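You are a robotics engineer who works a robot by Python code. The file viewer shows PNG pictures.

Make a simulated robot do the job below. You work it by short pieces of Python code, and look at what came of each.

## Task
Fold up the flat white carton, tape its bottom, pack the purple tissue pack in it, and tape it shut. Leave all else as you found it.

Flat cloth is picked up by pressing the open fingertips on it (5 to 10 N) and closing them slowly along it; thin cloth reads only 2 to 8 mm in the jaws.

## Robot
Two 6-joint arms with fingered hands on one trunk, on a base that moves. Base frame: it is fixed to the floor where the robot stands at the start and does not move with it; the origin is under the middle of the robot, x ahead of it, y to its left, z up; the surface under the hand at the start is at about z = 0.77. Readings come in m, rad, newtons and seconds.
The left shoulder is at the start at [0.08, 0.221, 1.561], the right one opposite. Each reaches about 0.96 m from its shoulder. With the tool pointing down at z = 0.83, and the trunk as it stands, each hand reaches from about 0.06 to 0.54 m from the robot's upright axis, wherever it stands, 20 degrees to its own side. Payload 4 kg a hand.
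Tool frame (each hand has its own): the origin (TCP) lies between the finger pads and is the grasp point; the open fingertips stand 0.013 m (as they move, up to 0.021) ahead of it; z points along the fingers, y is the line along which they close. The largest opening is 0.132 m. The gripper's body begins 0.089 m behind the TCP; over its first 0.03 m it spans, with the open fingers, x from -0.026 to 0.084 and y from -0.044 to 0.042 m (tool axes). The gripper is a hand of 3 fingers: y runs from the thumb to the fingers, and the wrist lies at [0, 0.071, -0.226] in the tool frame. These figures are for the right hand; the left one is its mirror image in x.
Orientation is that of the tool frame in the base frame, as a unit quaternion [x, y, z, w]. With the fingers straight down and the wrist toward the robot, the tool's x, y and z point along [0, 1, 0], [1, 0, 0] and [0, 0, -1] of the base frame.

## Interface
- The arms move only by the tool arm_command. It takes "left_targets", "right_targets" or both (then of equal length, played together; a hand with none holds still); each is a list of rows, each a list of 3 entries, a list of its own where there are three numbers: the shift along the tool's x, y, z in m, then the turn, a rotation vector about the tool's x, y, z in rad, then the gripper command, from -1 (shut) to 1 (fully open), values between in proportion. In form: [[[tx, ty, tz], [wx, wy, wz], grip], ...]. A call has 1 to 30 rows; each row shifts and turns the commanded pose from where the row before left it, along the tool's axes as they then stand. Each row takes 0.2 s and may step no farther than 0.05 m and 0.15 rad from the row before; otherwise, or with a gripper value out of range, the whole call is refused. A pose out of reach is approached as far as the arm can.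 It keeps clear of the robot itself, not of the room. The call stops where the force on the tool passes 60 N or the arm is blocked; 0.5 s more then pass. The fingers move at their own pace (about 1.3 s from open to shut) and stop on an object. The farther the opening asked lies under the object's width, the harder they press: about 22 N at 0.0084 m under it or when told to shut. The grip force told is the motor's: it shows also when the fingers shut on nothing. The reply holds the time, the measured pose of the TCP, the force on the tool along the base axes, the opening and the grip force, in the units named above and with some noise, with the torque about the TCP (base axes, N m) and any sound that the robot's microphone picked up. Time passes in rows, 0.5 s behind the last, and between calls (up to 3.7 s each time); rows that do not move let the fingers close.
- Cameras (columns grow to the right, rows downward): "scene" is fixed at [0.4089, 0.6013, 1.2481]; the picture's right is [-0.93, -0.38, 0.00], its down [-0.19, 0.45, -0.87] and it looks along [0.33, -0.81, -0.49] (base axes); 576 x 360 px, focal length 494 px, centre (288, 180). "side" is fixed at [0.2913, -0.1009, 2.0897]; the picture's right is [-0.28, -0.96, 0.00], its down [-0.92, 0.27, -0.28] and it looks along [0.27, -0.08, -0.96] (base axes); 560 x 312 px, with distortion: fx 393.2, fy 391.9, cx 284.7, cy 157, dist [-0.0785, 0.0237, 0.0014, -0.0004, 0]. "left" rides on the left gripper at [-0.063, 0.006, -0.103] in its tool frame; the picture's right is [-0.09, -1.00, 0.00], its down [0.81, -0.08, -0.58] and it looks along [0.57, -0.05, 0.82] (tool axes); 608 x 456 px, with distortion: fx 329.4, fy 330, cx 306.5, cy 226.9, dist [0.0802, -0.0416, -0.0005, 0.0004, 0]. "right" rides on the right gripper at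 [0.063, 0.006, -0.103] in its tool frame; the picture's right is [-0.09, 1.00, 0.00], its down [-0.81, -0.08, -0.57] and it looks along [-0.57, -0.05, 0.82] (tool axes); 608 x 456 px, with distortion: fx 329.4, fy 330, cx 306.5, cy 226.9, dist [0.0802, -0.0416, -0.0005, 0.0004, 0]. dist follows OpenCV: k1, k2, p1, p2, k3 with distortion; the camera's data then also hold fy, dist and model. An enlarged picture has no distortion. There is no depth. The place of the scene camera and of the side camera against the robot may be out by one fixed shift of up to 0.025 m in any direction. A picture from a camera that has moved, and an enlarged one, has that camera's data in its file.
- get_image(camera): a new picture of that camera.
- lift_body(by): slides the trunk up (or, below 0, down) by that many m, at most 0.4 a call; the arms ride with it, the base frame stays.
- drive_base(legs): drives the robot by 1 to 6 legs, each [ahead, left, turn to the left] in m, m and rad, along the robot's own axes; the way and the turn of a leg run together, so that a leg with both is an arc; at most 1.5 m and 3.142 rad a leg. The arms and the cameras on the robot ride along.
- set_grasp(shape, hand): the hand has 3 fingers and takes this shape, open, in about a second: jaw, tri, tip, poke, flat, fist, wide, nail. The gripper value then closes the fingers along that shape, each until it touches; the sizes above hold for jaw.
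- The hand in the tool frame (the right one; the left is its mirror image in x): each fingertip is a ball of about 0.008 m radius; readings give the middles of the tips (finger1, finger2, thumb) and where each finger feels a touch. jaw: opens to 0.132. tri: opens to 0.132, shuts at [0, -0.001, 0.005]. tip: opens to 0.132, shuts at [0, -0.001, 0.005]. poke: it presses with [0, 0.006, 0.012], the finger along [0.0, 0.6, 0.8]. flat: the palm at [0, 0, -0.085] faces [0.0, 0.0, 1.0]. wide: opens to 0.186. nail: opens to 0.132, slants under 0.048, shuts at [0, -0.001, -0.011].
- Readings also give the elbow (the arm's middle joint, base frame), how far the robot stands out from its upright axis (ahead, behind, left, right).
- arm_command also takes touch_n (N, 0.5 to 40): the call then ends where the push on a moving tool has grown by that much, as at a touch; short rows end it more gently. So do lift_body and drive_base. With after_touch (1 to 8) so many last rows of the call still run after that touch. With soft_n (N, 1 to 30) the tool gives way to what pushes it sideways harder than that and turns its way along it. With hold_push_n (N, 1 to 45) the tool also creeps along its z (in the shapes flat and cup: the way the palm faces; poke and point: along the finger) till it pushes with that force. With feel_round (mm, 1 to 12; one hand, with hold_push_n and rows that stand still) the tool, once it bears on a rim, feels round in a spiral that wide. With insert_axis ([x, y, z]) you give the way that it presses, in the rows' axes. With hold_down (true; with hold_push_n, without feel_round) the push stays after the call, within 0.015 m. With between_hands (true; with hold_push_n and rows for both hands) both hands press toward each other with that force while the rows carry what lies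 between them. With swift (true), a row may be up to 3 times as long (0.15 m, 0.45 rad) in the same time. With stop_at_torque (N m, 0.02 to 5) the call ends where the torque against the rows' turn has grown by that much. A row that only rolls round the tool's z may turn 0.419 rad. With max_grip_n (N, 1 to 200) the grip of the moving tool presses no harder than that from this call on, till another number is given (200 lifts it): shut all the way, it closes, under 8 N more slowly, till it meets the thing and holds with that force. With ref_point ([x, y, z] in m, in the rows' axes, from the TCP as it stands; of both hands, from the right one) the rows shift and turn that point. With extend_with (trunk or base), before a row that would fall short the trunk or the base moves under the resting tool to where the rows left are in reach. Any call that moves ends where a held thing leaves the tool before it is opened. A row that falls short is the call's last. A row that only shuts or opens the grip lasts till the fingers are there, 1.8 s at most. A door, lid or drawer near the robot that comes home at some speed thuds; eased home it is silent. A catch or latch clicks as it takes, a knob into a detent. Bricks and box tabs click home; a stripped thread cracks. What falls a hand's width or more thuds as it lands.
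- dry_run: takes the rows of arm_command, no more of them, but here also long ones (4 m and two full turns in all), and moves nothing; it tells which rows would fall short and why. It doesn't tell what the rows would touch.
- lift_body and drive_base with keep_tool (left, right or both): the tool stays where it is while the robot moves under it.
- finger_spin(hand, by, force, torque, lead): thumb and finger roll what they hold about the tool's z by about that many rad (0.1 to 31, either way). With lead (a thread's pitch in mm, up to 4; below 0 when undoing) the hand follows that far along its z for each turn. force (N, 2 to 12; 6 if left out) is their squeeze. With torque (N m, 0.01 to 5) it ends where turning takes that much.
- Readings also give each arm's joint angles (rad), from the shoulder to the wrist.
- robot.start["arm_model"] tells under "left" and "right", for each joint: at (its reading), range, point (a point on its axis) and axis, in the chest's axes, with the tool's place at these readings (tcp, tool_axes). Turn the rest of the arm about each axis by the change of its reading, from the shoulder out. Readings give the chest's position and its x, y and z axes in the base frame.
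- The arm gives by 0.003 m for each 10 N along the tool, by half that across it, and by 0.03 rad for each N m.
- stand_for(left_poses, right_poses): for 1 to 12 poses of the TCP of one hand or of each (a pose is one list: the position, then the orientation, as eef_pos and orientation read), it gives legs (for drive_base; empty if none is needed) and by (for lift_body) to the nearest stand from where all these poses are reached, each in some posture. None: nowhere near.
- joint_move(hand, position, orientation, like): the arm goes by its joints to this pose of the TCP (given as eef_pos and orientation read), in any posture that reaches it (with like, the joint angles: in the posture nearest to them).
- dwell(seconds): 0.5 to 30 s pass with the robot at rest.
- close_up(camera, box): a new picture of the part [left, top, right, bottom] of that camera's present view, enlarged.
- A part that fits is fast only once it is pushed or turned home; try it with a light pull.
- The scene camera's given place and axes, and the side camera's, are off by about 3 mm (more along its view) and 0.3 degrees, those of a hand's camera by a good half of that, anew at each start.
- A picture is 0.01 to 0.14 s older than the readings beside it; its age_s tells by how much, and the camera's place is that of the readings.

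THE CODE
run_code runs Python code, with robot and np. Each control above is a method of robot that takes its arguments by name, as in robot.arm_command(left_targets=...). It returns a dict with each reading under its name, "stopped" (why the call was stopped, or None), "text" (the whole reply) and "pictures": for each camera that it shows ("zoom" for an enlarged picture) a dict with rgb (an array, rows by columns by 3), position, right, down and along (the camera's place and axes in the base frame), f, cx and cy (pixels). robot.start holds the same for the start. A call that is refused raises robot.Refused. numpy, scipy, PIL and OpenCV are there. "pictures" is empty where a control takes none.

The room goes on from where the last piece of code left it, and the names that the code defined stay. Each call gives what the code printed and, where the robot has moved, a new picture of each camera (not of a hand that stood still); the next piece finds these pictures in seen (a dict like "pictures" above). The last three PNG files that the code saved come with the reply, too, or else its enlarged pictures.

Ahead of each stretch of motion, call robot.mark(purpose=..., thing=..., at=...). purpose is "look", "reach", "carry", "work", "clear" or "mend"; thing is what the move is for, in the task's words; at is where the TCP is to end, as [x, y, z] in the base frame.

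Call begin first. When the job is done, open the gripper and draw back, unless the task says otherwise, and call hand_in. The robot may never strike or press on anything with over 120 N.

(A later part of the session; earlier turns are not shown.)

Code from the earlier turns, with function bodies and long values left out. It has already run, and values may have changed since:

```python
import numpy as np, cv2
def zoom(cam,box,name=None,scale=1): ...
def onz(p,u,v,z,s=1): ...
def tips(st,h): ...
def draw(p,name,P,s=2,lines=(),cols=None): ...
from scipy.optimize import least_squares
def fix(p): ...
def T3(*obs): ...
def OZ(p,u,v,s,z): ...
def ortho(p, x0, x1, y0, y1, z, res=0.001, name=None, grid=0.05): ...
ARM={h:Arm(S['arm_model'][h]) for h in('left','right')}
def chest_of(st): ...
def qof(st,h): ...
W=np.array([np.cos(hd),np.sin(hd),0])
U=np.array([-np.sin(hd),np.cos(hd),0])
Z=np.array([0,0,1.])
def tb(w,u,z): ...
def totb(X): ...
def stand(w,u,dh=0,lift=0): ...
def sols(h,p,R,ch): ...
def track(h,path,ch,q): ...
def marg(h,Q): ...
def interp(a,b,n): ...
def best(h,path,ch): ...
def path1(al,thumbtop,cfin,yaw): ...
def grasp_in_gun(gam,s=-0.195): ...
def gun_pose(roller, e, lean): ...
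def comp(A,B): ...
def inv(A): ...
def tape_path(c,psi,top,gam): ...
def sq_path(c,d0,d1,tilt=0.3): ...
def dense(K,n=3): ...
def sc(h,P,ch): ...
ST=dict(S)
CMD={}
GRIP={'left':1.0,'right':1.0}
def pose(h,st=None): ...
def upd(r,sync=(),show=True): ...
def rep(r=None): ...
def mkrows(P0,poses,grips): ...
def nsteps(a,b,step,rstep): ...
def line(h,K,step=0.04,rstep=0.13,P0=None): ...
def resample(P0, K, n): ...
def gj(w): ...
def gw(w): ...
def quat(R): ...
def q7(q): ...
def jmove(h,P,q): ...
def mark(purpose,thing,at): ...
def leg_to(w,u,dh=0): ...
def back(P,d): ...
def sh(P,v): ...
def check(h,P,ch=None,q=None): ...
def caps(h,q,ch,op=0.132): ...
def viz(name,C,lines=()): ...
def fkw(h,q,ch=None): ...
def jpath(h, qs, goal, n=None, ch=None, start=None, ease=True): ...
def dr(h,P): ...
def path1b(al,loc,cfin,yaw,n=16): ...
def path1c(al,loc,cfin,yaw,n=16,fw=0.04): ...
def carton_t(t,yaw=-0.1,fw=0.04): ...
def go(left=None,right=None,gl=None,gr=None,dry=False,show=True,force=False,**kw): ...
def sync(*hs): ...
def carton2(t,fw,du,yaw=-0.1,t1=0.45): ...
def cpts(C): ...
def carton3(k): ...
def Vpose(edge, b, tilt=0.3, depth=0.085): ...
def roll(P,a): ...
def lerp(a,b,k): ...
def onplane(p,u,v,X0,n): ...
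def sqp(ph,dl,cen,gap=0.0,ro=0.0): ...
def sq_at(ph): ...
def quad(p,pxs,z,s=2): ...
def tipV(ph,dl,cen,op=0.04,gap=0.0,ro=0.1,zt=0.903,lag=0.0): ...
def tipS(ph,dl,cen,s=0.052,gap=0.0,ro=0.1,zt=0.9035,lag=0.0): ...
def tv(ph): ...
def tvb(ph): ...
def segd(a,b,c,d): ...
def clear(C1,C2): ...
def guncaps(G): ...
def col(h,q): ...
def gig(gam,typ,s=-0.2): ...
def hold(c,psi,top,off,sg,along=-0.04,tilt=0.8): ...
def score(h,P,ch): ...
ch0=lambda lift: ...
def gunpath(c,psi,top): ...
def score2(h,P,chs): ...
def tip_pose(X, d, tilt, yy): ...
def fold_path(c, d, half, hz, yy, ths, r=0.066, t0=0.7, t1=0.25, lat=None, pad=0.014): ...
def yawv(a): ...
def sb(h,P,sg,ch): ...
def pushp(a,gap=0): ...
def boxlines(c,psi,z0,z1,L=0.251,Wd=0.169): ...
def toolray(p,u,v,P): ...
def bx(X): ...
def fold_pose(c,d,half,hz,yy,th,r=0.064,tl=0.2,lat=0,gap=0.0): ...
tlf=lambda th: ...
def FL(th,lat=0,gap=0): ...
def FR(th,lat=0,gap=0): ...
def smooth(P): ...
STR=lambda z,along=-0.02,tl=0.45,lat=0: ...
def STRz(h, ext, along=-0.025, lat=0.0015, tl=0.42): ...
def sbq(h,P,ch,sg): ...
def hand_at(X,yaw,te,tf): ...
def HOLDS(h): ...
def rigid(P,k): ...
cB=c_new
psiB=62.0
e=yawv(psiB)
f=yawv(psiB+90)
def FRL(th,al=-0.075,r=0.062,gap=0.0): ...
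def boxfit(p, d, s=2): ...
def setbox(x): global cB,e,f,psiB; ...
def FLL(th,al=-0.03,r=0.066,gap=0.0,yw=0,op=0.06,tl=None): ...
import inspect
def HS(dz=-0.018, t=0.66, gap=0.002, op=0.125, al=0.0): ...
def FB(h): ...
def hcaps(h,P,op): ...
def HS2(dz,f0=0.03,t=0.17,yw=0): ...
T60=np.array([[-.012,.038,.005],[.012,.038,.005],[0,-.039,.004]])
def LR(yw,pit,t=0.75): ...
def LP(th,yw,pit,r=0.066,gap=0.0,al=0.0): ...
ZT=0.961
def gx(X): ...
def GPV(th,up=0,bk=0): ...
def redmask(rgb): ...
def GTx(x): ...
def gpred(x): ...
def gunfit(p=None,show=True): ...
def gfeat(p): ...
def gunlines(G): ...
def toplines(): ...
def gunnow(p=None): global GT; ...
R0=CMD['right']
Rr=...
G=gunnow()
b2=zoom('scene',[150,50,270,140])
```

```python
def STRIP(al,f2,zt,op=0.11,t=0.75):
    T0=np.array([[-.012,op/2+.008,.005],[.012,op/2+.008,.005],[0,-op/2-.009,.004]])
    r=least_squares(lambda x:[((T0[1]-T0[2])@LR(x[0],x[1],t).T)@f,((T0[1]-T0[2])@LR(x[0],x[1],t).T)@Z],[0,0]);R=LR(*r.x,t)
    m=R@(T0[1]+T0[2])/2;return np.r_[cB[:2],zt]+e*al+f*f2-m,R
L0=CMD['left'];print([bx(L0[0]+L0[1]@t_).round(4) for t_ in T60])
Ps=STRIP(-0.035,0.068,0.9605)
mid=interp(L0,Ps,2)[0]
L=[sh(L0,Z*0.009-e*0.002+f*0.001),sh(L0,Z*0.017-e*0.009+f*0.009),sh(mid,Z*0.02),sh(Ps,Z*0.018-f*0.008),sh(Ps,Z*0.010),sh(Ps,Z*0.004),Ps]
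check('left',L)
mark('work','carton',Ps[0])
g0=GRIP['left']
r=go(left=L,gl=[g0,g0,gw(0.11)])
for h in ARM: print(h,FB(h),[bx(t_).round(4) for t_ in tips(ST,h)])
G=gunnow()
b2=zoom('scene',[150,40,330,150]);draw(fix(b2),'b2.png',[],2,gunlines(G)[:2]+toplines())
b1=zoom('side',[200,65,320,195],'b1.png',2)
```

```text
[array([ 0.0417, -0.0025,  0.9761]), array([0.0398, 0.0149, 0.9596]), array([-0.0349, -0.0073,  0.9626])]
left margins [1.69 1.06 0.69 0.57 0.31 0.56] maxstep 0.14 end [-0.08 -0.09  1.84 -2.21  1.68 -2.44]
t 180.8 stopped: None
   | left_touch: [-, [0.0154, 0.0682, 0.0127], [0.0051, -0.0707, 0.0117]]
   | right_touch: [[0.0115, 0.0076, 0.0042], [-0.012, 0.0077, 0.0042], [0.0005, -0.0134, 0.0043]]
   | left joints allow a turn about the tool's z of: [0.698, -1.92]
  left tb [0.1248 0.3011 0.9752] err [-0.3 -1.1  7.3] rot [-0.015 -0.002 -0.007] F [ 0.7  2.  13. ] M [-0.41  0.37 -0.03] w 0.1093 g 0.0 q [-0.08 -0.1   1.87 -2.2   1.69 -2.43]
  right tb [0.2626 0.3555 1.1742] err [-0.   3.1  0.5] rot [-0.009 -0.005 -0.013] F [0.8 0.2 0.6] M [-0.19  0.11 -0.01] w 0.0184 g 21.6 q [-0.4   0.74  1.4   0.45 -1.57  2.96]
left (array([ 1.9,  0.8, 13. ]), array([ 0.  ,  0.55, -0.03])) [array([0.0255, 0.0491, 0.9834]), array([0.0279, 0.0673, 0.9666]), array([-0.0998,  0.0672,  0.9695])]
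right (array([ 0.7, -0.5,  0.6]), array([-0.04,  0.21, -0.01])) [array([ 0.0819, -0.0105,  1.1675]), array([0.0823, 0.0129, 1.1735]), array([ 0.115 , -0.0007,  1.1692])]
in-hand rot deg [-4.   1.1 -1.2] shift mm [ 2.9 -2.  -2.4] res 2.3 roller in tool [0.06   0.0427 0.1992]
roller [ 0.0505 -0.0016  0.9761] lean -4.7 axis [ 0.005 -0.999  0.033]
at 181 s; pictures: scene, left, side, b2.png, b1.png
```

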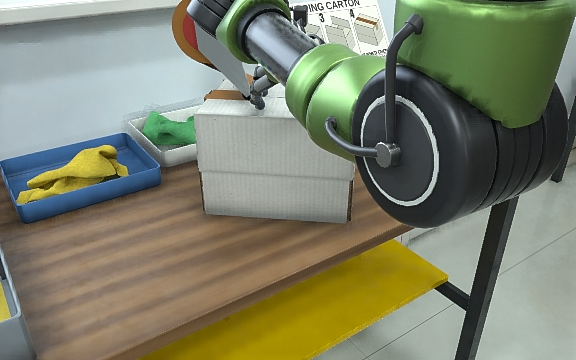

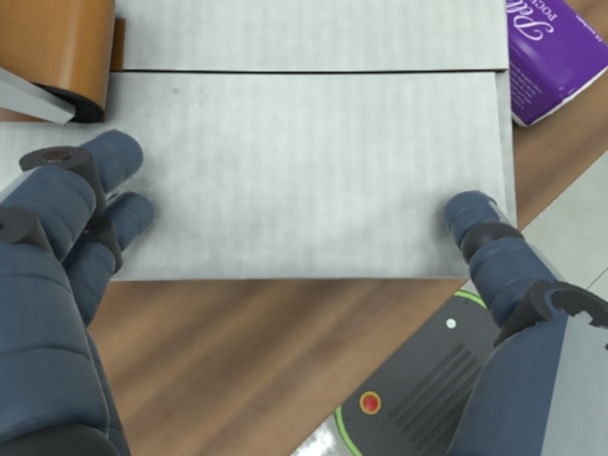

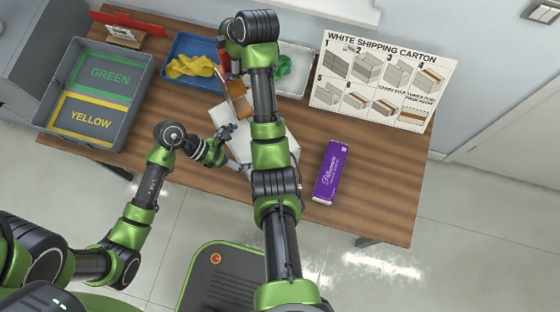

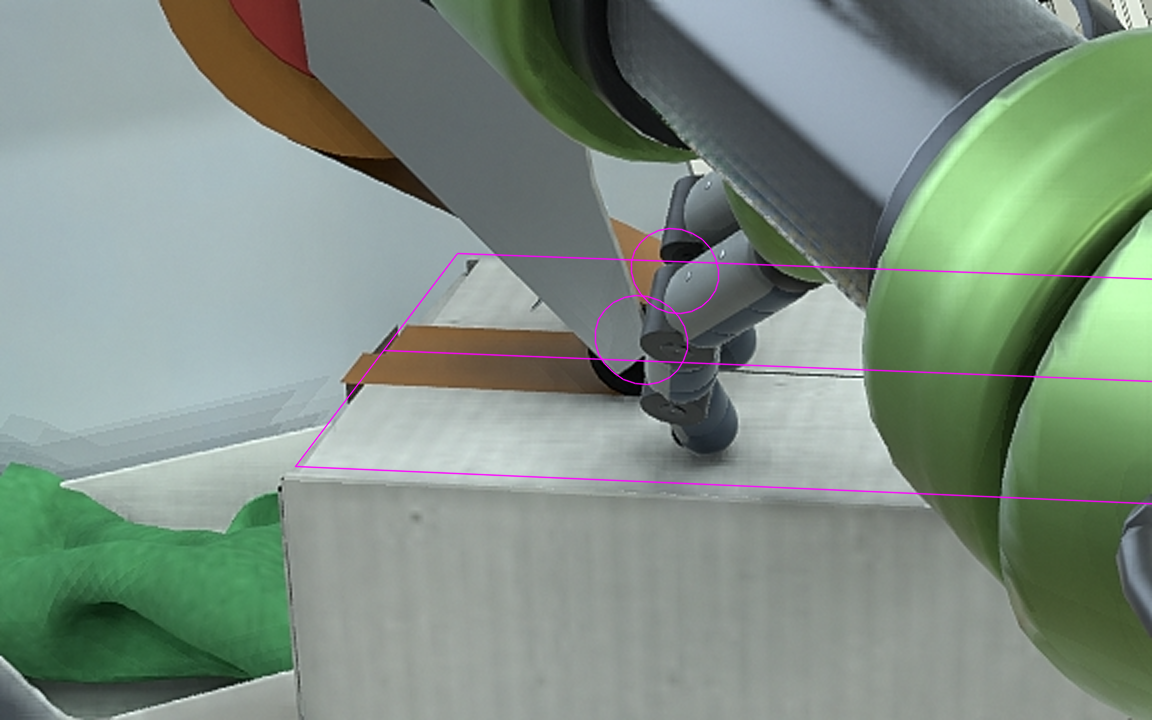

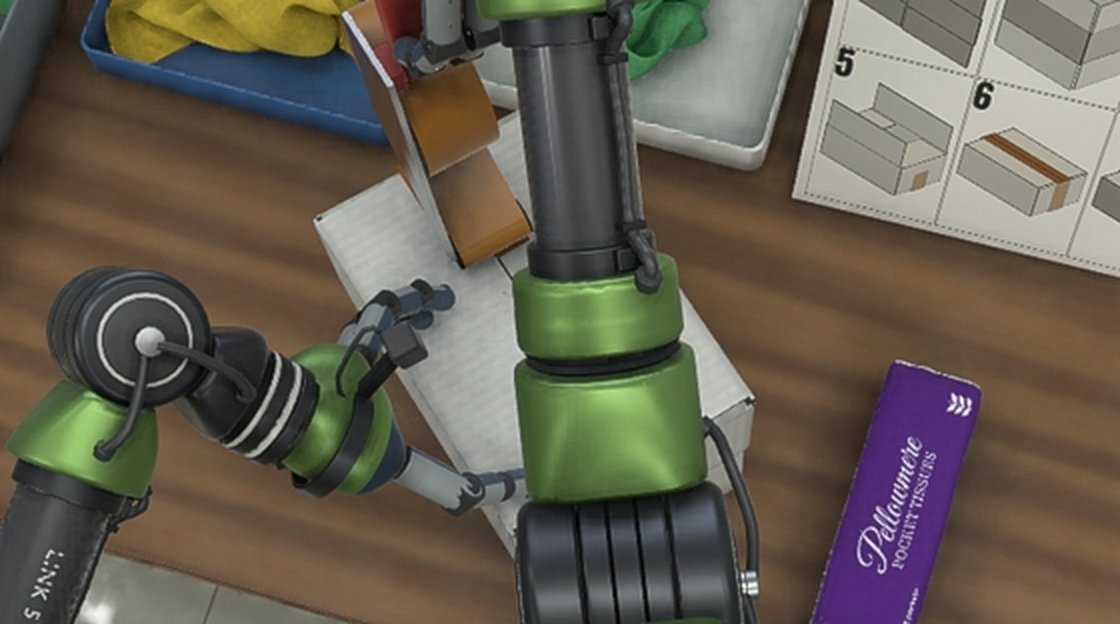

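```python
pl=seen['left']
for nm,(u,v) in {'seam1':(130,70),'seam2':(490,71),'Lend':(495,73),'Rend':(507,67),'wallN':(510,74),'wallN2':(516,215),'Lhinge':(300,279),'tapeR':(120,19),'tapeL':(40,123)}.items(): print(nm,bx(onz(pl,u,v,0.9585)).round(4))
x=boxfit(b1,{'A':(314,218,ZT),'B':(755,401,ZT)})
print('old',totb(cB),psiB)
for nm,(u,v) in {'A':(314,218),'B':(755,401),'seam':(505,266),'rollerL':(461,259),'rollerR':(527,222)}.items(): print(nm,bx(OZ(b1,u,v,2,ZT if nm[0]!='r' else ZT+.012)).round(4))
```

```text
seam1 [0.0409 0.0039 0.9585]
seam2 [-0.1132  0.0044  0.9585]
Lend [-0.1153  0.0054  0.9585]
Rend [-0.1205  0.0028  0.9585]
wallN [-0.1215  0.006   0.9585]
wallN2 [-0.1191  0.0669  0.9585]
Lhinge [-0.032   0.0928  0.9585]
tapeR [ 0.0465 -0.0197  0.9585]
tapeL [0.0759 0.0282 0.9585]
centre [0.1947 0.2844] psi 49.0 phi 87.1 res 0.0003
old [0.1982 0.284  0.768 ] 48.3
A [0.1269 0.0897 0.961 ]
B [-0.1309 -0.084   0.961 ]
seam [0.0318 0.0022 0.961 ]
rollerL [0.0463 0.025  0.973 ]
rollerR [ 0.0455 -0.0237  0.973 ]
at 181 s; pictures: none, as the robot has not moved
```

```python
WG=4.2;CD=np.radians(11.7);KA=0.0005
def rig(th): # gun's rotation at lean th (deg)
    return gun_pose(np.zeros(3),e,np.radians(th))[1]
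TCPg=np.array([-0.208,0.033,0.0]);COMg=np.array([-0.123,0.052,0])
def handfor(re,rz,th,Fe,Fz,rf=0.0):
    # commanded hand pose that puts the roller at (re,rf,rz), lean th, with force (Fe,Fz) on it
    Rg=rig(th);X=np.r_[cB[:2],rz]+e*re+f*rf;Fc=e*Fe+Z*Fz;tc=X+Rg@TCPg
    M=(np.cross(X-tc,Fc)+np.cross(Rg@(COMg-TCPg),-Z*WG))@f
    Rd=rv(-f*CD*M);d=unit(X-tc);Ft=Fc-Z*WG
    sag=d*(Ft@d)*KA+(Ft-d*(Ft@d))*0.00025
    return tc-sag,Rd@Rg
def calib(re,rz,th,Fe,Fz,rf):
    global HC
    HC=comp(inv(handfor(re,rz,th,Fe,Fz,rf)),CMD['right']);print(HC[0].round(4),HC[1].round(3))
def HP(*a,**k): return comp(handfor(*a,**k),HC)
calib(0.050,0.973,-4.7,0.3,4.8,0.002)
top=[(0.044,-2.5,7),(0.034,0.5,8.5),(0.022,4,9),(0.009,8,9),(-0.004,12,9),(-0.017,16,9),(-0.030,20,8.5),(-0.043,24,8.5),(-0.056,28,8),(-0.069,32,7.5),(-0.082,36,7.2),(-0.094,39.5,7),(-0.104,42.5,6.8),(-0.110,44.5,6.6)]
RT=[HP(s_,0.973,th,0.5,N_,rf=0.003) for s_,th,N_ in top]
wall=[(-0.120,0.9725,46,0,4.5),(-0.130,0.968,47,-0.8,1.5),(-0.137,0.959,48,-2.5,0.5),(-0.138,0.948,49,-5,0),(-0.138,0.938,49,-6,0),(-0.138,0.925,49,-6,0),(-0.138,0.910,49,-6,0),(-0.138,0.905,49,-6,0),(-0.138,0.905,36,-6,0)]
RW=[HP(*w_,rf=0.003) for w_ in wall]
ch=chest_of(ST);Q=check('right',RT+RW);CL=caps('left',qof(ST,'left'),ch,0.11)
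for P,q in zip(RT+RW,Q): print(bx(P[0]).round(3),q.round(2),round(col('right',q),3),round(clear(CL,caps('right',q,ch,0.02)),3))
print(dr('right',RT+RW[:-1]))
```

```text
[ 0.0038 -0.0058  0.0047] [[ 0.276  0.016  0.961]
 [-0.019 -1.     0.022]
 [ 0.961 -0.024 -0.276]]
right margins [1.17 0.84 0.24 0.99 0.27 0.06] maxstep 0.21 end [ 0.52 -0.29  2.09  1.65 -1.54  1.98]
[ 0.08  -0.002  1.174] [-0.37  0.69  1.48  0.5  -1.57  2.94] 0.311 0.121
[ 0.059 -0.002  1.175] [-0.34  0.62  1.6   0.54 -1.58  2.94] 0.308 0.108
[ 0.035 -0.002  1.176] [-0.31  0.55  1.72  0.58 -1.59  2.94] 0.303 0.095
[ 0.007 -0.002  1.177] [-0.27  0.48  1.83  0.62 -1.6   2.93] 0.297 0.085
[-0.02  -0.002  1.176] [-0.22  0.4   1.94  0.67 -1.6   2.91] 0.288 0.08
[-0.047 -0.002  1.175] [-0.17  0.33  2.03  0.72 -1.6   2.89] 0.278 0.081
[-0.074 -0.002  1.172] [-0.12  0.25  2.12  0.79 -1.58  2.85] 0.263 0.089
[-0.101 -0.002  1.169] [-0.05  0.18  2.19  0.86 -1.57  2.81] 0.246 0.098
[-0.128 -0.002  1.165] [ 0.02  0.1   2.25  0.94 -1.55  2.75] 0.223 0.108
[-0.155 -0.002  1.159] [ 0.11  0.02  2.29  1.04 -1.54  2.67] 0.196 0.122
[-0.18  -0.002  1.153] [ 0.2  -0.06  2.32  1.14 -1.53  2.58] 0.166 0.139
[-0.203 -0.002  1.147] [ 0.3  -0.12  2.33  1.24 -1.54  2.49] 0.138 0.155
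[-0.223 -0.002  1.141] [ 0.38 -0.17  2.32  1.32 -1.57  2.42] 0.116 0.17
[-0.234 -0.002  1.137] [ 0.43 -0.2   2.32  1.38 -1.58  2.36] 0.101 0.18
[-0.248 -0.002  1.134] [ 0.52 -0.24  2.28  1.5  -1.6   2.26] 0.079 0.192
[-0.26  -0.002  1.128] [ 0.61 -0.28  2.22  1.64 -1.63  2.14] 0.058 0.204
[-0.269 -0.002  1.117] [ 0.67 -0.3   2.14  1.74 -1.67  2.03] 0.046 0.206
[-0.271 -0.002  1.104] [ 0.69 -0.31  2.04  1.84 -1.7   1.92] 0.04 0.199
[-0.271 -0.002  1.093] [ 0.7  -0.32  1.99  1.87 -1.71  1.87] 0.039 0.192
[-0.271 -0.002  1.08 ] [ 0.7  -0.31  1.95  1.86 -1.72  1.83] 0.04 0.186
[-0.271 -0.002  1.065] [ 0.7  -0.31  1.9   1.86 -1.73  1.79] 0.041 0.18
[-0.271 -0.002  1.06 ] [ 0.7  -0.31  1.89  1.86 -1.74  1.77] 0.042 0.178
[-0.233 -0.002  1.087] [ 0.52 -0.29  2.09  1.65 -1.54  1.98] 0.052 0.162
every row is in reach
at 181 s; pictures: scene, side
```

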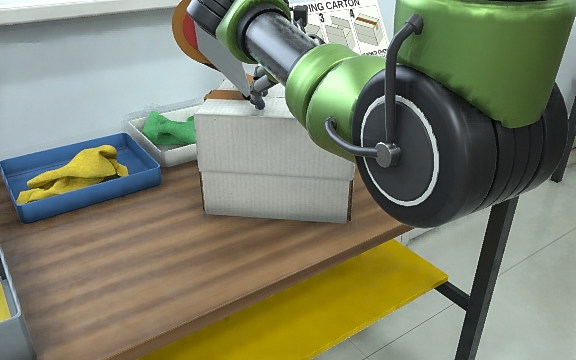

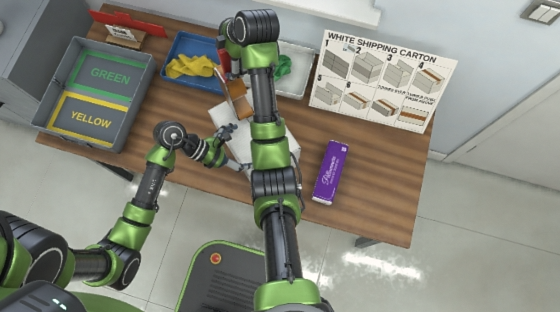

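```python
Rr=resample(CMD['right'],RT[:8],13)
mark('work','tape on the bottom of the carton',Rr[-1][0])
r=go(right=Rr)
G=gunnow()
for h in ARM: print(h,FB(h))
pl=robot.get_image(camera='left')['pictures']['left'];draw(pl,'l.png',[],2,gunlines(G)[:2])
b2=zoom('scene',[150,40,330,150],'b2.png',2)
```

```text
t 184.0 stopped: None
   | left_touch: [-, [0.0154, 0.0682, 0.0133], [0.0055, -0.0709, 0.0108]]
   | right_touch: [[0.0115, 0.0103, 0.005], [-0.0118, 0.0108, 0.0041], [0.0001, -0.0119, 0.004]]
   | right joints allow a turn about the tool's z of: [0.175, -1.047]
   | heard: rip, rip
Traceback (most recent call last):
  File "code15", line 49, in go
    return upd(r,sync=list(fin) if (r['stopped'] or special) else (),show=show)
  File "code15", line 9, in upd
    if show: rep(r)
             ~~~^^^
  File "code15", line 19, in rep
    print(' ',h,'tb',totb(p),'err',((p-CMD[h][0])@RT*1000).round(1),'rot',(lg(R@CMD[h][1].T)@RT).round(3),'F',(np.array(ST[h+'_contact_force'])@RT).round(1),'M',(np.array(ST[h+'_moment'])@RT).round(2),'w',ST[h+'_gripper_width'],'g',ST[h+'_finger_force'],'q',qof(ST,h).round(2))
                     ~~~~^^^
  File "code10", line 77, in totb
    def totb(X): return (np.asarray(X,float)-T0)@RT
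                        ~~~~~~~~~~~~~~~~~~~~~~~~^~~
ValueError: setting an array element with a sequence. The requested array has an inhomogeneous shape after 3 dimensions. The detected shape was (14, 2, 3) + inhomogeneous part.
at 184 s; pictures: scene, right, side
```

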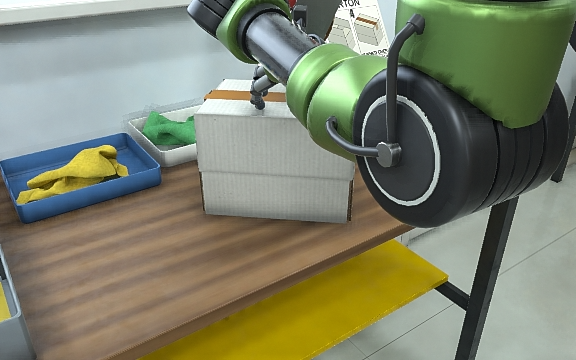

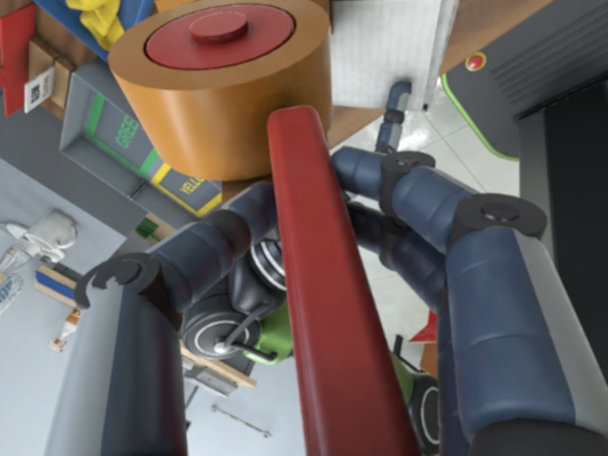

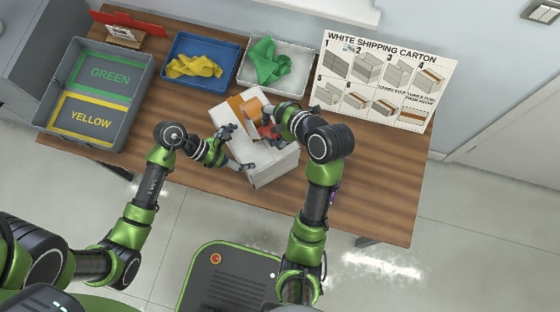

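```python
RTOP=RT;RT=np.array([W,U,Z]).T
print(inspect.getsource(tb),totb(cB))
used=set()
for n,fn in list(globals().items()):
    if inspect.isfunction(fn) and fn.__globals__ is globals():
        def names(c):
            s=set(c.co_names)
            for k in c.co_consts:
                if inspect.iscode(k): s|=names(k)
            return s
        used|={k for k in names(fn.__code__) if k in globals() and not callable(globals()[k]) and not inspect.ismodule(globals()[k])}
print(sorted(used))
rep(r)
G=gunnow(seen['right'])
for h in ARM: print(h,FB(h))
pl=robot.get_image(camera='left')['pictures']['left'];draw(pl,'l.png',[],2,gunlines(G)[:2])
b1=zoom('side',[200,75,320,195],'b1.png',2)
```

```text
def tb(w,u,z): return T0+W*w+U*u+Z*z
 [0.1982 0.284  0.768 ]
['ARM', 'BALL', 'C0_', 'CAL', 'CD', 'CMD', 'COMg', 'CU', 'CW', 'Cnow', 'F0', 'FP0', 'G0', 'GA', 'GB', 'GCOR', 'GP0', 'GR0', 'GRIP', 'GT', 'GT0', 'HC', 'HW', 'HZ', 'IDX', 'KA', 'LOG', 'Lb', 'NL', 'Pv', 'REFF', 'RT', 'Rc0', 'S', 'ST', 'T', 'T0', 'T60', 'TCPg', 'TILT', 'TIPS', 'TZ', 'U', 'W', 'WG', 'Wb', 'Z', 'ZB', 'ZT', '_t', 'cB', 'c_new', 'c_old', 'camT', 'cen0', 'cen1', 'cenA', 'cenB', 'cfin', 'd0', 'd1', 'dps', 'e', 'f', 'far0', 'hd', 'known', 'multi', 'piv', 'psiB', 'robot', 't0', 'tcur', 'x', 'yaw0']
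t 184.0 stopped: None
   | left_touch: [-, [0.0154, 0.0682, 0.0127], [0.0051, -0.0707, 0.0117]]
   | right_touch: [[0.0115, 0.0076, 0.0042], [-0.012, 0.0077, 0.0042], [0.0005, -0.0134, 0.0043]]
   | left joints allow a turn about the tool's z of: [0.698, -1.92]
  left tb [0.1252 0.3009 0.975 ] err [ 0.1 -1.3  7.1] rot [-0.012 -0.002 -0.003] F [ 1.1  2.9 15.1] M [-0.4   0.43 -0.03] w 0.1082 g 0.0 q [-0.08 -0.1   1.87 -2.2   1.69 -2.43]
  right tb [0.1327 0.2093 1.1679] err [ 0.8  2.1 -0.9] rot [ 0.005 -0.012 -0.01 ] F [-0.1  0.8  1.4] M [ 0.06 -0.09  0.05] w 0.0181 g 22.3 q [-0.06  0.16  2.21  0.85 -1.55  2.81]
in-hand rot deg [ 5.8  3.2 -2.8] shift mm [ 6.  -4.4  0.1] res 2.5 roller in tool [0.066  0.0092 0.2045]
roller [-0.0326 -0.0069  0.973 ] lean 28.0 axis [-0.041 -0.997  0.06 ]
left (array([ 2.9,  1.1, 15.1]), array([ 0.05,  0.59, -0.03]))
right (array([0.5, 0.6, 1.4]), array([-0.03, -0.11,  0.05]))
at 184 s; pictures: l.png, b1.png
```

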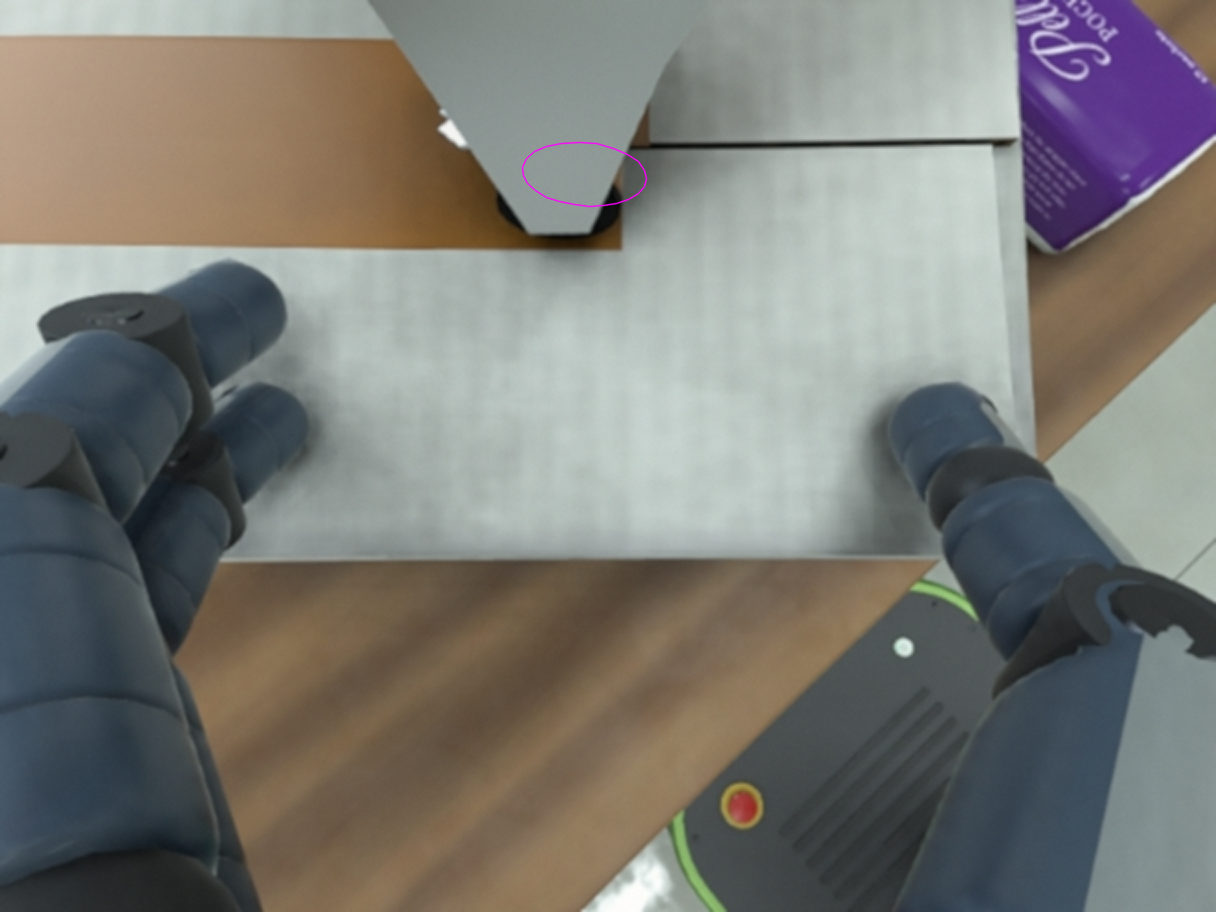

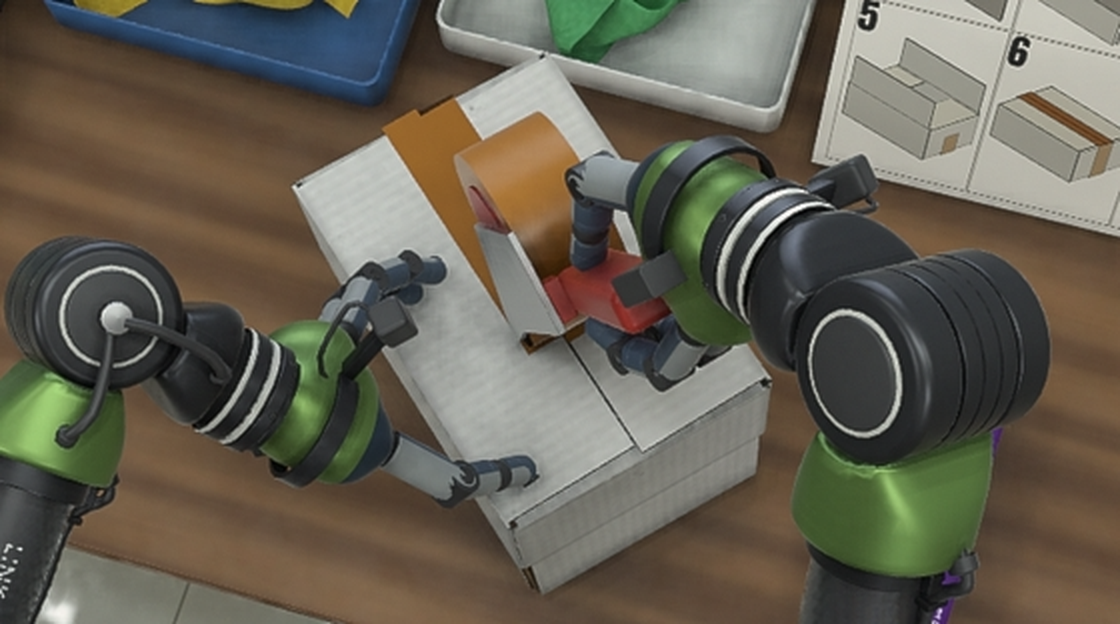

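```python
Xr=bx(onz(pl,559.5/2,205/2,0.9705));print('roller near end',Xr.round(4))
def handfor(re,rz,th,Fe,Fz,rf=0.0):
    Rg=rig(th);X=np.r_[cB[:2],rz]+e*re+f*rf;Fc=e*Fe+Z*Fz;tc=X+Rg@TCPg
    M=(np.cross(X-tc,Fc)+np.cross(Rg@(COMg-TCPg),-Z*WG))@f
    dl=-(0.0175*np.tanh(M/0.15)+0.018*M)/0.205-0.03*M
    Rd=rv(f*dl);d=unit(X-tc);Ft=Fc-Z*WG
    sag=d*(Ft@d)*KA+(Ft-d*(Ft@d))*0.00025
    return tc-sag,Rd@Rg
calib(Xr[0]-0.001,0.973,29.0,0.3,5.6,-0.001)
top=[(-0.036,30.5,7),(-0.046,32.5,7),(-0.056,34.5,7),(-0.066,36.5,7),(-0.076,38.5,6.8),(-0.086,40.5,6.6),(-0.095,42.5,6.4),(-0.103,44,6.2),(-0.109,45,6.0)]
Rr=[HP(s_,0.973,th,0.5,N_,rf=0.001) for s_,th,N_ in top]
check('right',Rr);print(bx(CMD['right'][0]),[bx(p).round(3) for p,_ in Rr[:2]],np.degrees(lg(Rr[0][1]@CMD['right'][1].T)@f))
mark('work','tape on the bottom of the carton',Rr[-1][0])
r=go(right=Rr)
G=gunnow()
for h in ARM: print(h,FB(h))
pl=robot.get_image(camera='left')['pictures']['left'];draw(pl,'l.png',[],2,gunlines(G)[:2])
b1=zoom('side',[200,75,320,195],'b1.png',2)
```

```text
roller near end [-0.0268  0.0243  0.9705]
[ 0.0007 -0.0021  0.0007] [[ 0.275 -0.039  0.961]
 [-0.034 -0.999 -0.031]
 [ 0.961 -0.024 -0.276]]
right margins [1.48 0.98 0.22 1.57 0.4  0.2 ] maxstep 0.06 end [ 0.39 -0.17  2.35  1.3  -1.61  2.44]
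[-0.1014 -0.0017  1.1688] [array([-0.115,  0.   ,  1.166]), array([-0.131,  0.   ,  1.163])] 0.07840627361268866
t 186.5 stopped: None
   | left_touch: [-, [0.0155, 0.065, 0.0137], [0.0059, -0.07, 0.012]]
   | right_touch: [[0.0108, 0.0087, 0.0037], [-0.0118, 0.0101, 0.0032], [0.0004, -0.0127, 0.0039]]
   | right joints allow a turn about the tool's z of: [0.524, -0.698]
   | heard: rip, rip
  left tb [0.1245 0.2981 0.9756] err [-0.6 -4.1  7.7] rot [-0.014 -0.003 -0.01 ] F [-0.8  1.8 15.4] M [-0.38  0.36 -0.03] w 0.1074 g 1.4 q [-0.08 -0.1   1.87 -2.2   1.69 -2.43]
  right tb [0.0416 0.1153 1.1402] err [-0.6  5.7 -0.7] rot [ 0.015 -0.022 -0.016] F [0.1 0.9 3.7] M [ 0.51 -0.42 -0.04] w 0.0185 g 22.4 q [ 0.39 -0.21  2.37  1.31 -1.57  2.41]
in-hand rot deg [ 8.4  0.8 -2.1] shift mm [ 7.5 -3.9 -1. ] res 2.7 roller in tool [ 0.0583 -0.0002  0.209 ]
roller [-0.1084  0.0053  0.9716] lean 44.5 axis [-0.052 -0.999  0.005]
left (array([ 0.8,  1.7, 15.4]), array([ 0.01,  0.53, -0.03]))
right (array([0.8, 0.5, 3.7]), array([ 0.03, -0.66, -0.04]))
at 186 s; pictures: scene, right, side, l.png, b1.png
```

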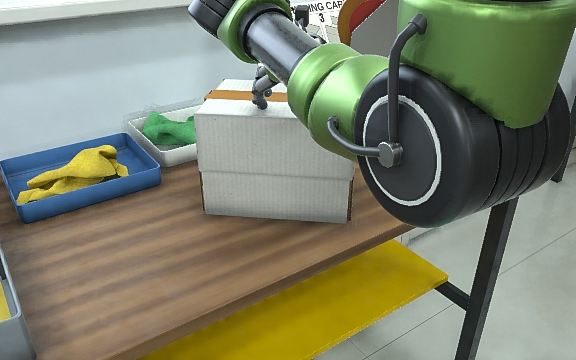

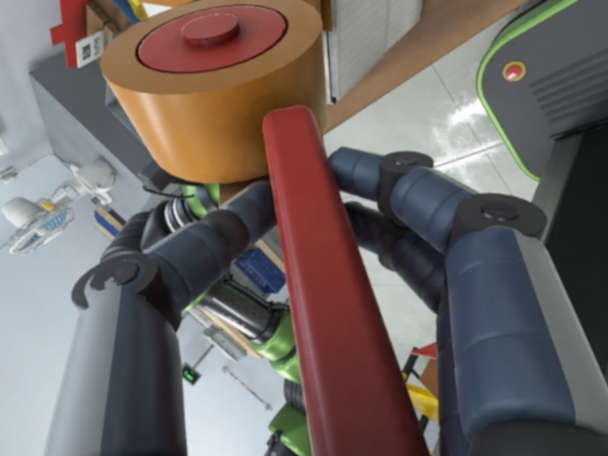

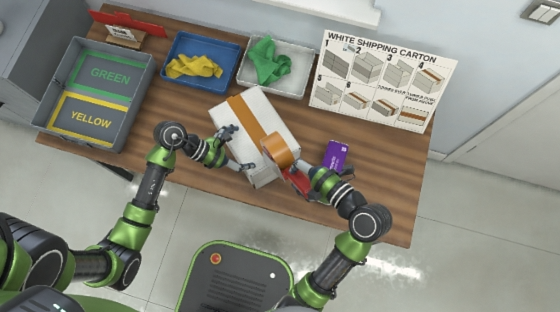

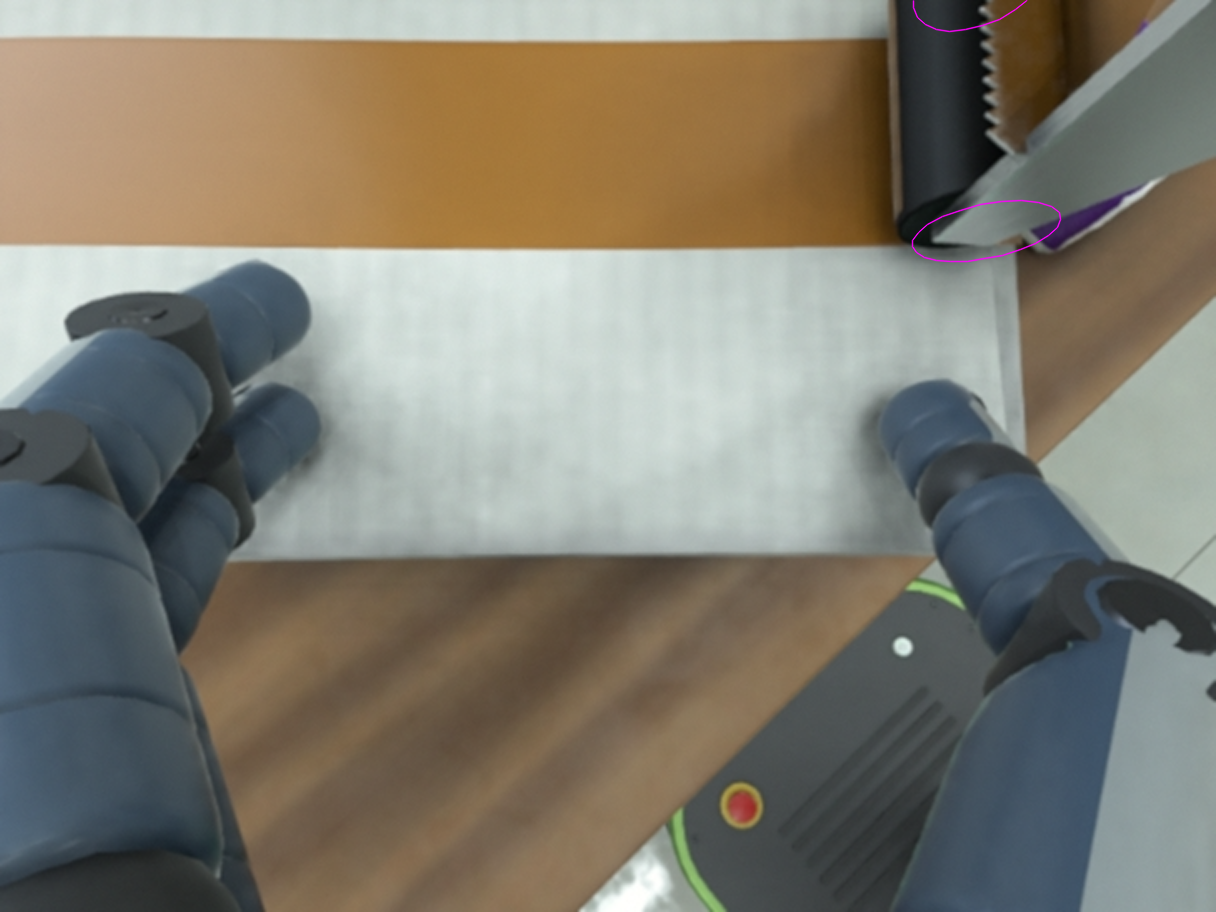

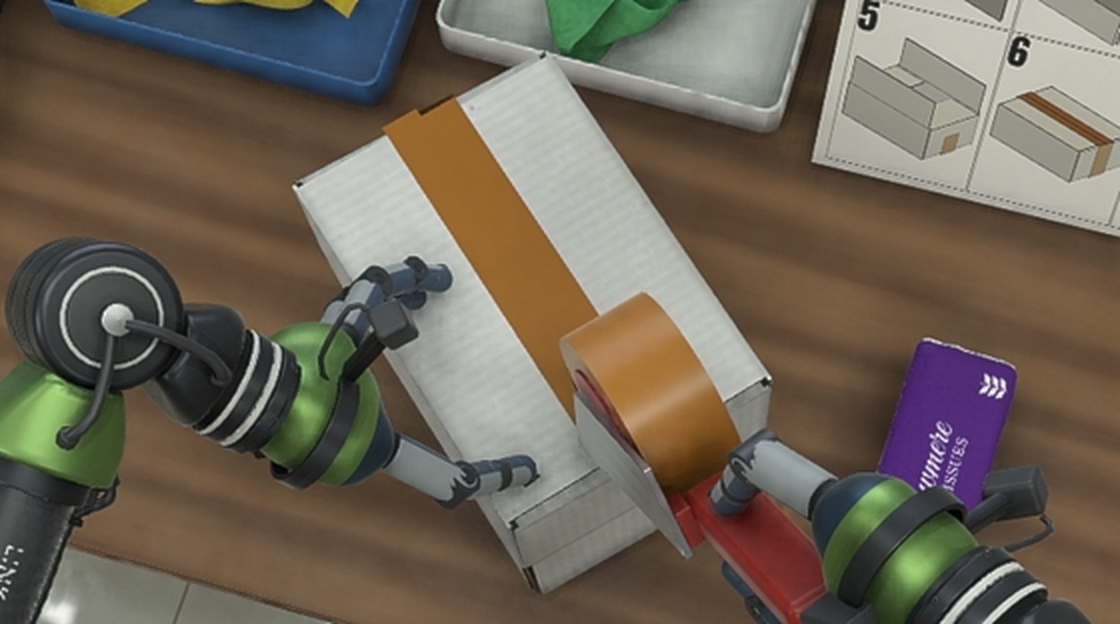

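```python
print('roller',bx(onz(pl,965/2,220/2,0.9705)).round(4),'edge',bx(onz(pl,1016/2,255/2,0.954)).round(4),bx(onz(pl,1024/2,440/2,0.954)).round(4))
calib(-0.105,0.973,44.5,0.6,7.7,0.003)
wall=[(-0.111,0.973,45,0.3,7),(-0.117,0.973,45.5,0,6),(-0.123,0.9715,46,-0.6,4.6),(-0.128,0.969,46.5,-1.3,3.2),(-0.131,0.9665,47,-1.8,2.4),(-0.1335,0.9635,47.5,-2.4,1.8),(-0.1355,0.9595,48,-3.2,1.2),(-0.1365,0.955,48.5,-4.2,0.6),(-0.1365,0.950,49,-5,0.3),(-0.1365,0.944,49,-5.5,0.3)]
Rr=[HP(*w_,rf=0.003) for w_ in wall]
Rr=resample(CMD['right'],Rr,11)
Q=check('right',Rr);print([round(col('right',q),3) for q in Q][-1],[np.degrees(lg(b[1]@a[1].T)@f).round(1) for a,b in zip([CMD['right']]+Rr[:-1],Rr)])
mark('work','tape on the bottom of the carton',Rr[-1][0])
r=go(right=Rr,touch_n=14)
G=gunnow()
for h in ARM: print(h,FB(h))
pl=robot.get_image(camera='left')['pictures']['left'];draw(pl,'l.png',[],2,gunlines(G)[:2])
b1=zoom('side',[235,130,315,200]);draw(fix(b1),'b1.png',[],2,gunlines(G)[:2])
```

```text
roller [-0.1047  0.0281  0.9705] edge [-0.1241  0.0278  0.954 ] [-0.1224  0.0683  0.954 ]
[-0.0022 -0.007   0.0027] [[ 0.276 -0.004  0.961]
 [-0.024 -1.     0.002]
 [ 0.961 -0.024 -0.276]]
right margins [1.17 0.83 0.22 1.05 0.3  0.61] maxstep 0.06 end [ 0.7  -0.32  2.06  1.82 -1.7   1.93]
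0.037 [np.float64(-2.5), np.float64(-2.5), np.float64(-2.5), np.float64(-2.5), np.float64(-2.5), np.float64(-2.5), np.float64(-2.5), np.float64(-2.5), np.float64(-2.5), np.float64(-2.5), np.float64(-1.9)]
t 190.9 stopped: None
   | left_touch: [-, [0.0162, 0.0654, 0.0137], [0.0056, -0.07, 0.0115]]
   | right_touch: [[0.0102, 0.0103, 0.0038], [-0.0117, 0.0098, 0.0032], [-0.0004, -0.0124, 0.0037]]
   | right joints allow a turn about the tool's z of: [0.349, -0.524]
  left tb [0.1248 0.2983 0.9756] err [-0.3 -3.9  7.7] rot [-0.015 -0.002 -0.007] F [ 0.1  1.9 13.9] M [-0.35  0.36 -0.03] w 0.1089 g 0.2 q [-0.08 -0.1   1.87 -2.2   1.69 -2.43]
  right tb [0.0134 0.0821 1.0971] err [-1.2  3.6 -4. ] rot [ 0.005 -0.011 -0.01 ] F [ 1.  -0.3 -2.6] M [-0.1   0.04 -0.03] w 0.0183 g 22.7 q [ 0.71 -0.35  2.06  1.83 -1.7   1.9 ]
in-hand rot deg [-6.   9.6 -7.7] shift mm [ 2.1 -3.6  0.2] res 2.5 roller in tool [0.0906 0.0425 0.1855]
roller [-0.1215 -0.0299  0.969 ] lean 59.2 axis [-0.092 -0.974  0.207]
left (array([ 1.5,  1.1, 13.9]), array([ 0.04,  0.5 , -0.03]))
right (array([ 0.5, -1. , -2.6]), array([-0.03,  0.1 , -0.03]))
at 191 s; pictures: scene, right, side, l.png, b1.png
```

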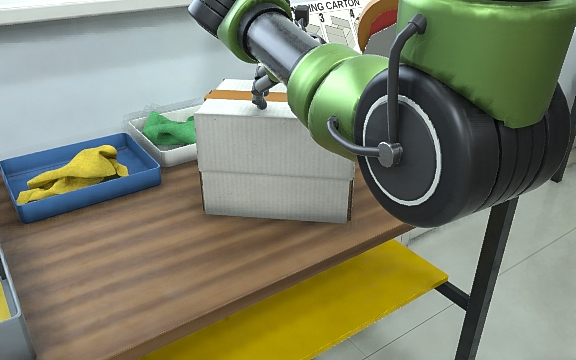

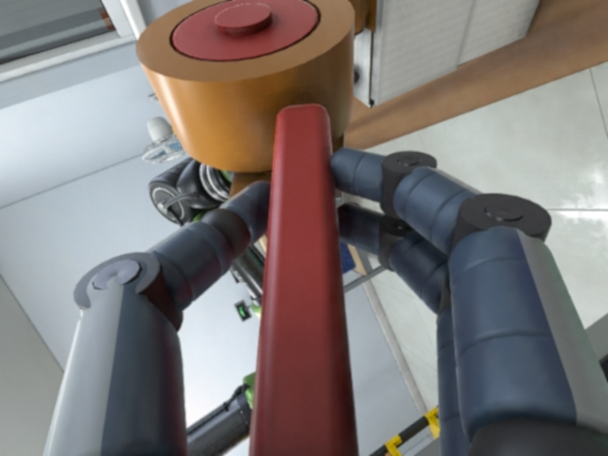

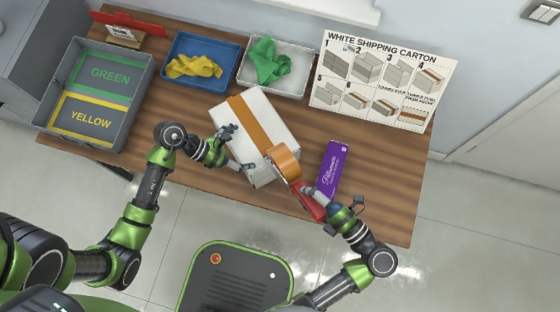

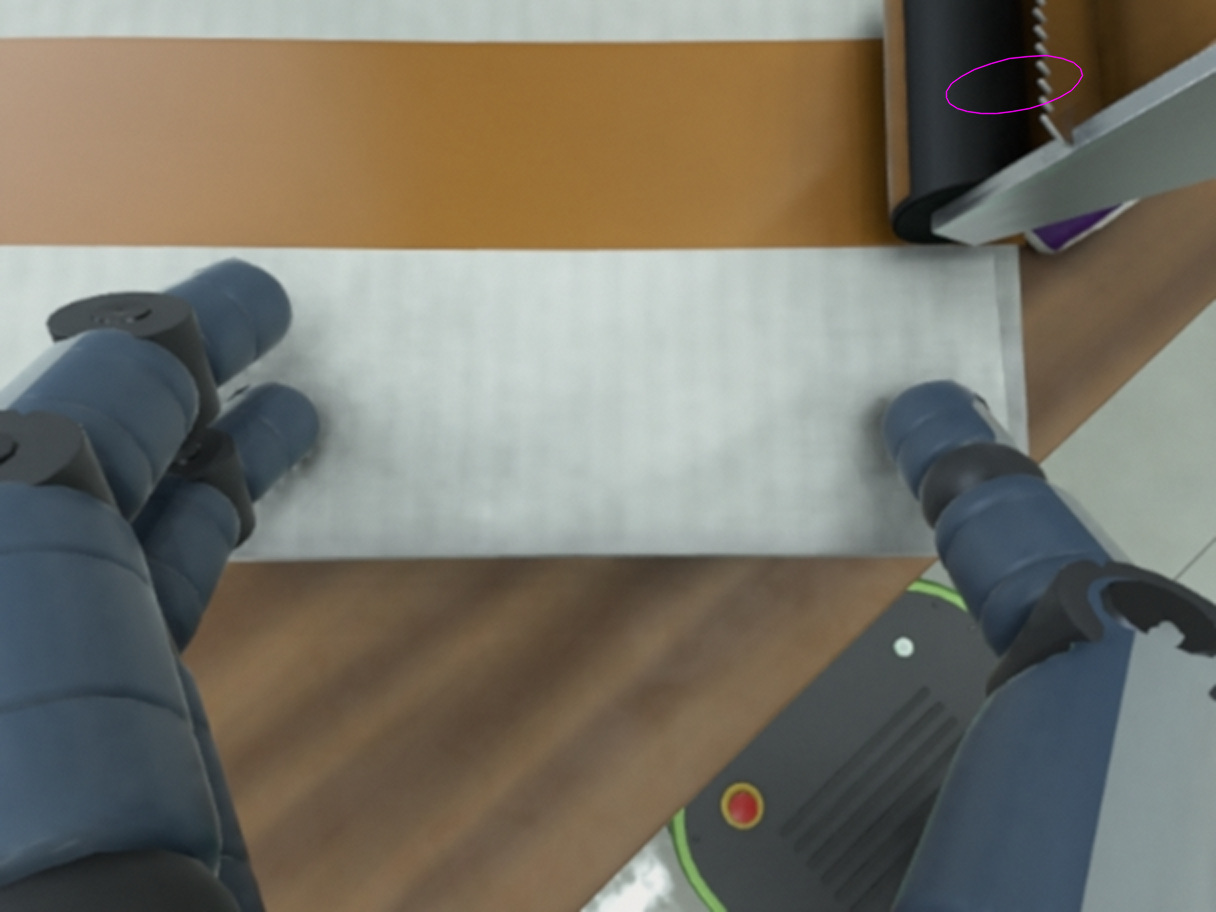

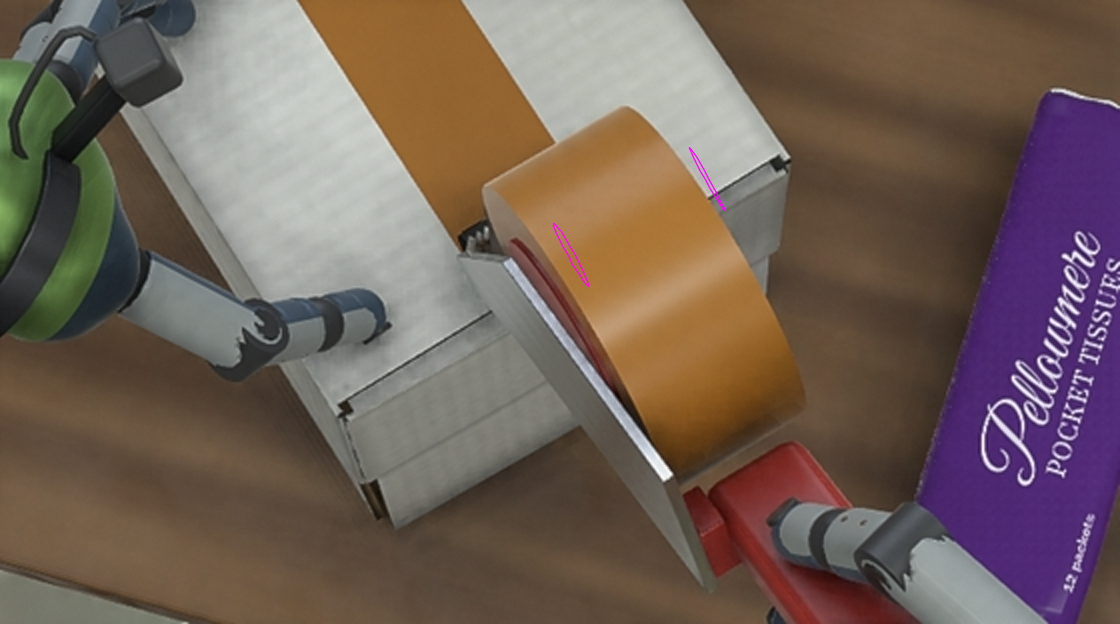

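```python
def about(P,X0,X1,dth):
    # moves pose P so that point X0 goes to X1 and the gun's lean grows by dth (deg)
    R=rv(-f*np.radians(dth));return X1+R@(P[0]-X0),R@P[1]
def BP(a,b,z): return np.r_[cB[:2],z]+e*a+f*b
R0=CMD['right'];X0=BP(-0.105,0.003,0.973)
Rr=[about(R0,X0,BP(a_,0.003,z_),d_) for a_,z_,d_ in((-0.111,0.973,-1.5),(-0.118,0.973,-3),(-0.125,0.9725,-4.5),(-0.132,0.970,-6),(-0.138,0.965,-7.5),(-0.141,0.958,-8.7),(-0.141,0.951,-9.5),(-0.140,0.945,-10))]
Q=check('right',Rr);print([round(col('right',q),3) for q in Q],[bx(p).round(3) for p,_ in Rr[::3]])
mark('work','tape on the bottom of the carton',Rr[-1][0])
r=go(right=Rr,touch_n=10)
G=gunnow()
for h in ARM: print(h,FB(h))
pl=robot.get_image(camera='left')['pictures']['left'];draw(pl,'l.png',[],2,gunlines(G)[:2])
b1=zoom('side',[235,130,315,200]);draw(fix(b1),'b1.png',[],2,gunlines(G)[:2])
b3=zoom('right',[310,0,490,135],'b3.png',1.5)
```

```text
right margins [1.14 0.83 0.39 1.07 0.27 0.93] maxstep 0.03 end [ 0.7  -0.31  2.16  1.66 -1.72  2.06]
[np.float64(0.038), np.float64(0.04), np.float64(0.041), np.float64(0.043), np.float64(0.044), np.float64(0.044), np.float64(0.044), np.float64(0.043)] [array([-0.278,  0.   ,  1.106]), array([-0.288,  0.   ,  1.115]), array([-0.288,  0.   ,  1.106])]
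t 193.0 stopped: None
   | left_touch: [-, [0.016, 0.0661, 0.0141], [0.0055, -0.0699, 0.0123]]
   | right_touch: [[0.0116, 0.0109, 0.0054], [-0.0106, 0.0102, 0.0044], [0.0, -0.0117, 0.0039]]
   | right joints allow a turn about the tool's z of: [0.349, -0.524]
  left tb [0.1248 0.2983 0.9756] err [-0.3 -3.9  7.7] rot [-0.01  -0.001 -0.008] F [-1.   0.2 15.2] M [-0.37  0.36 -0.01] w 0.1089 g 0.0 q [-0.08 -0.1   1.87 -2.2   1.69 -2.43]
  right tb [0.0076 0.0758 1.0955] err [-0.3  4.8 -5.3] rot [ 0.001 -0.007 -0.012] F [ 0.4  0.3 -4.1] M [-0.23  0.19  0.  ] w 0.0175 g 21.6 q [ 0.7  -0.34  2.17  1.66 -1.71  2.02]
in-hand rot deg [-7.9  2.  -1.7] shift mm [ 1.5 -1.4 -1.1] res 1.9 roller in tool [0.0639 0.0564 0.1932]
roller [-0.163  -0.0029  0.9325] lean 44.9 axis [-0.013 -0.998  0.064]
left (array([-0.5,  0.9, 15.2]), array([ 0.02,  0.51, -0.01]))
right (array([ 0.5, -0.1, -4.1]), array([-0.01,  0.29,  0.  ]))
at 193 s; pictures: scene, right, side, l.png, b1.png, b3.png
```

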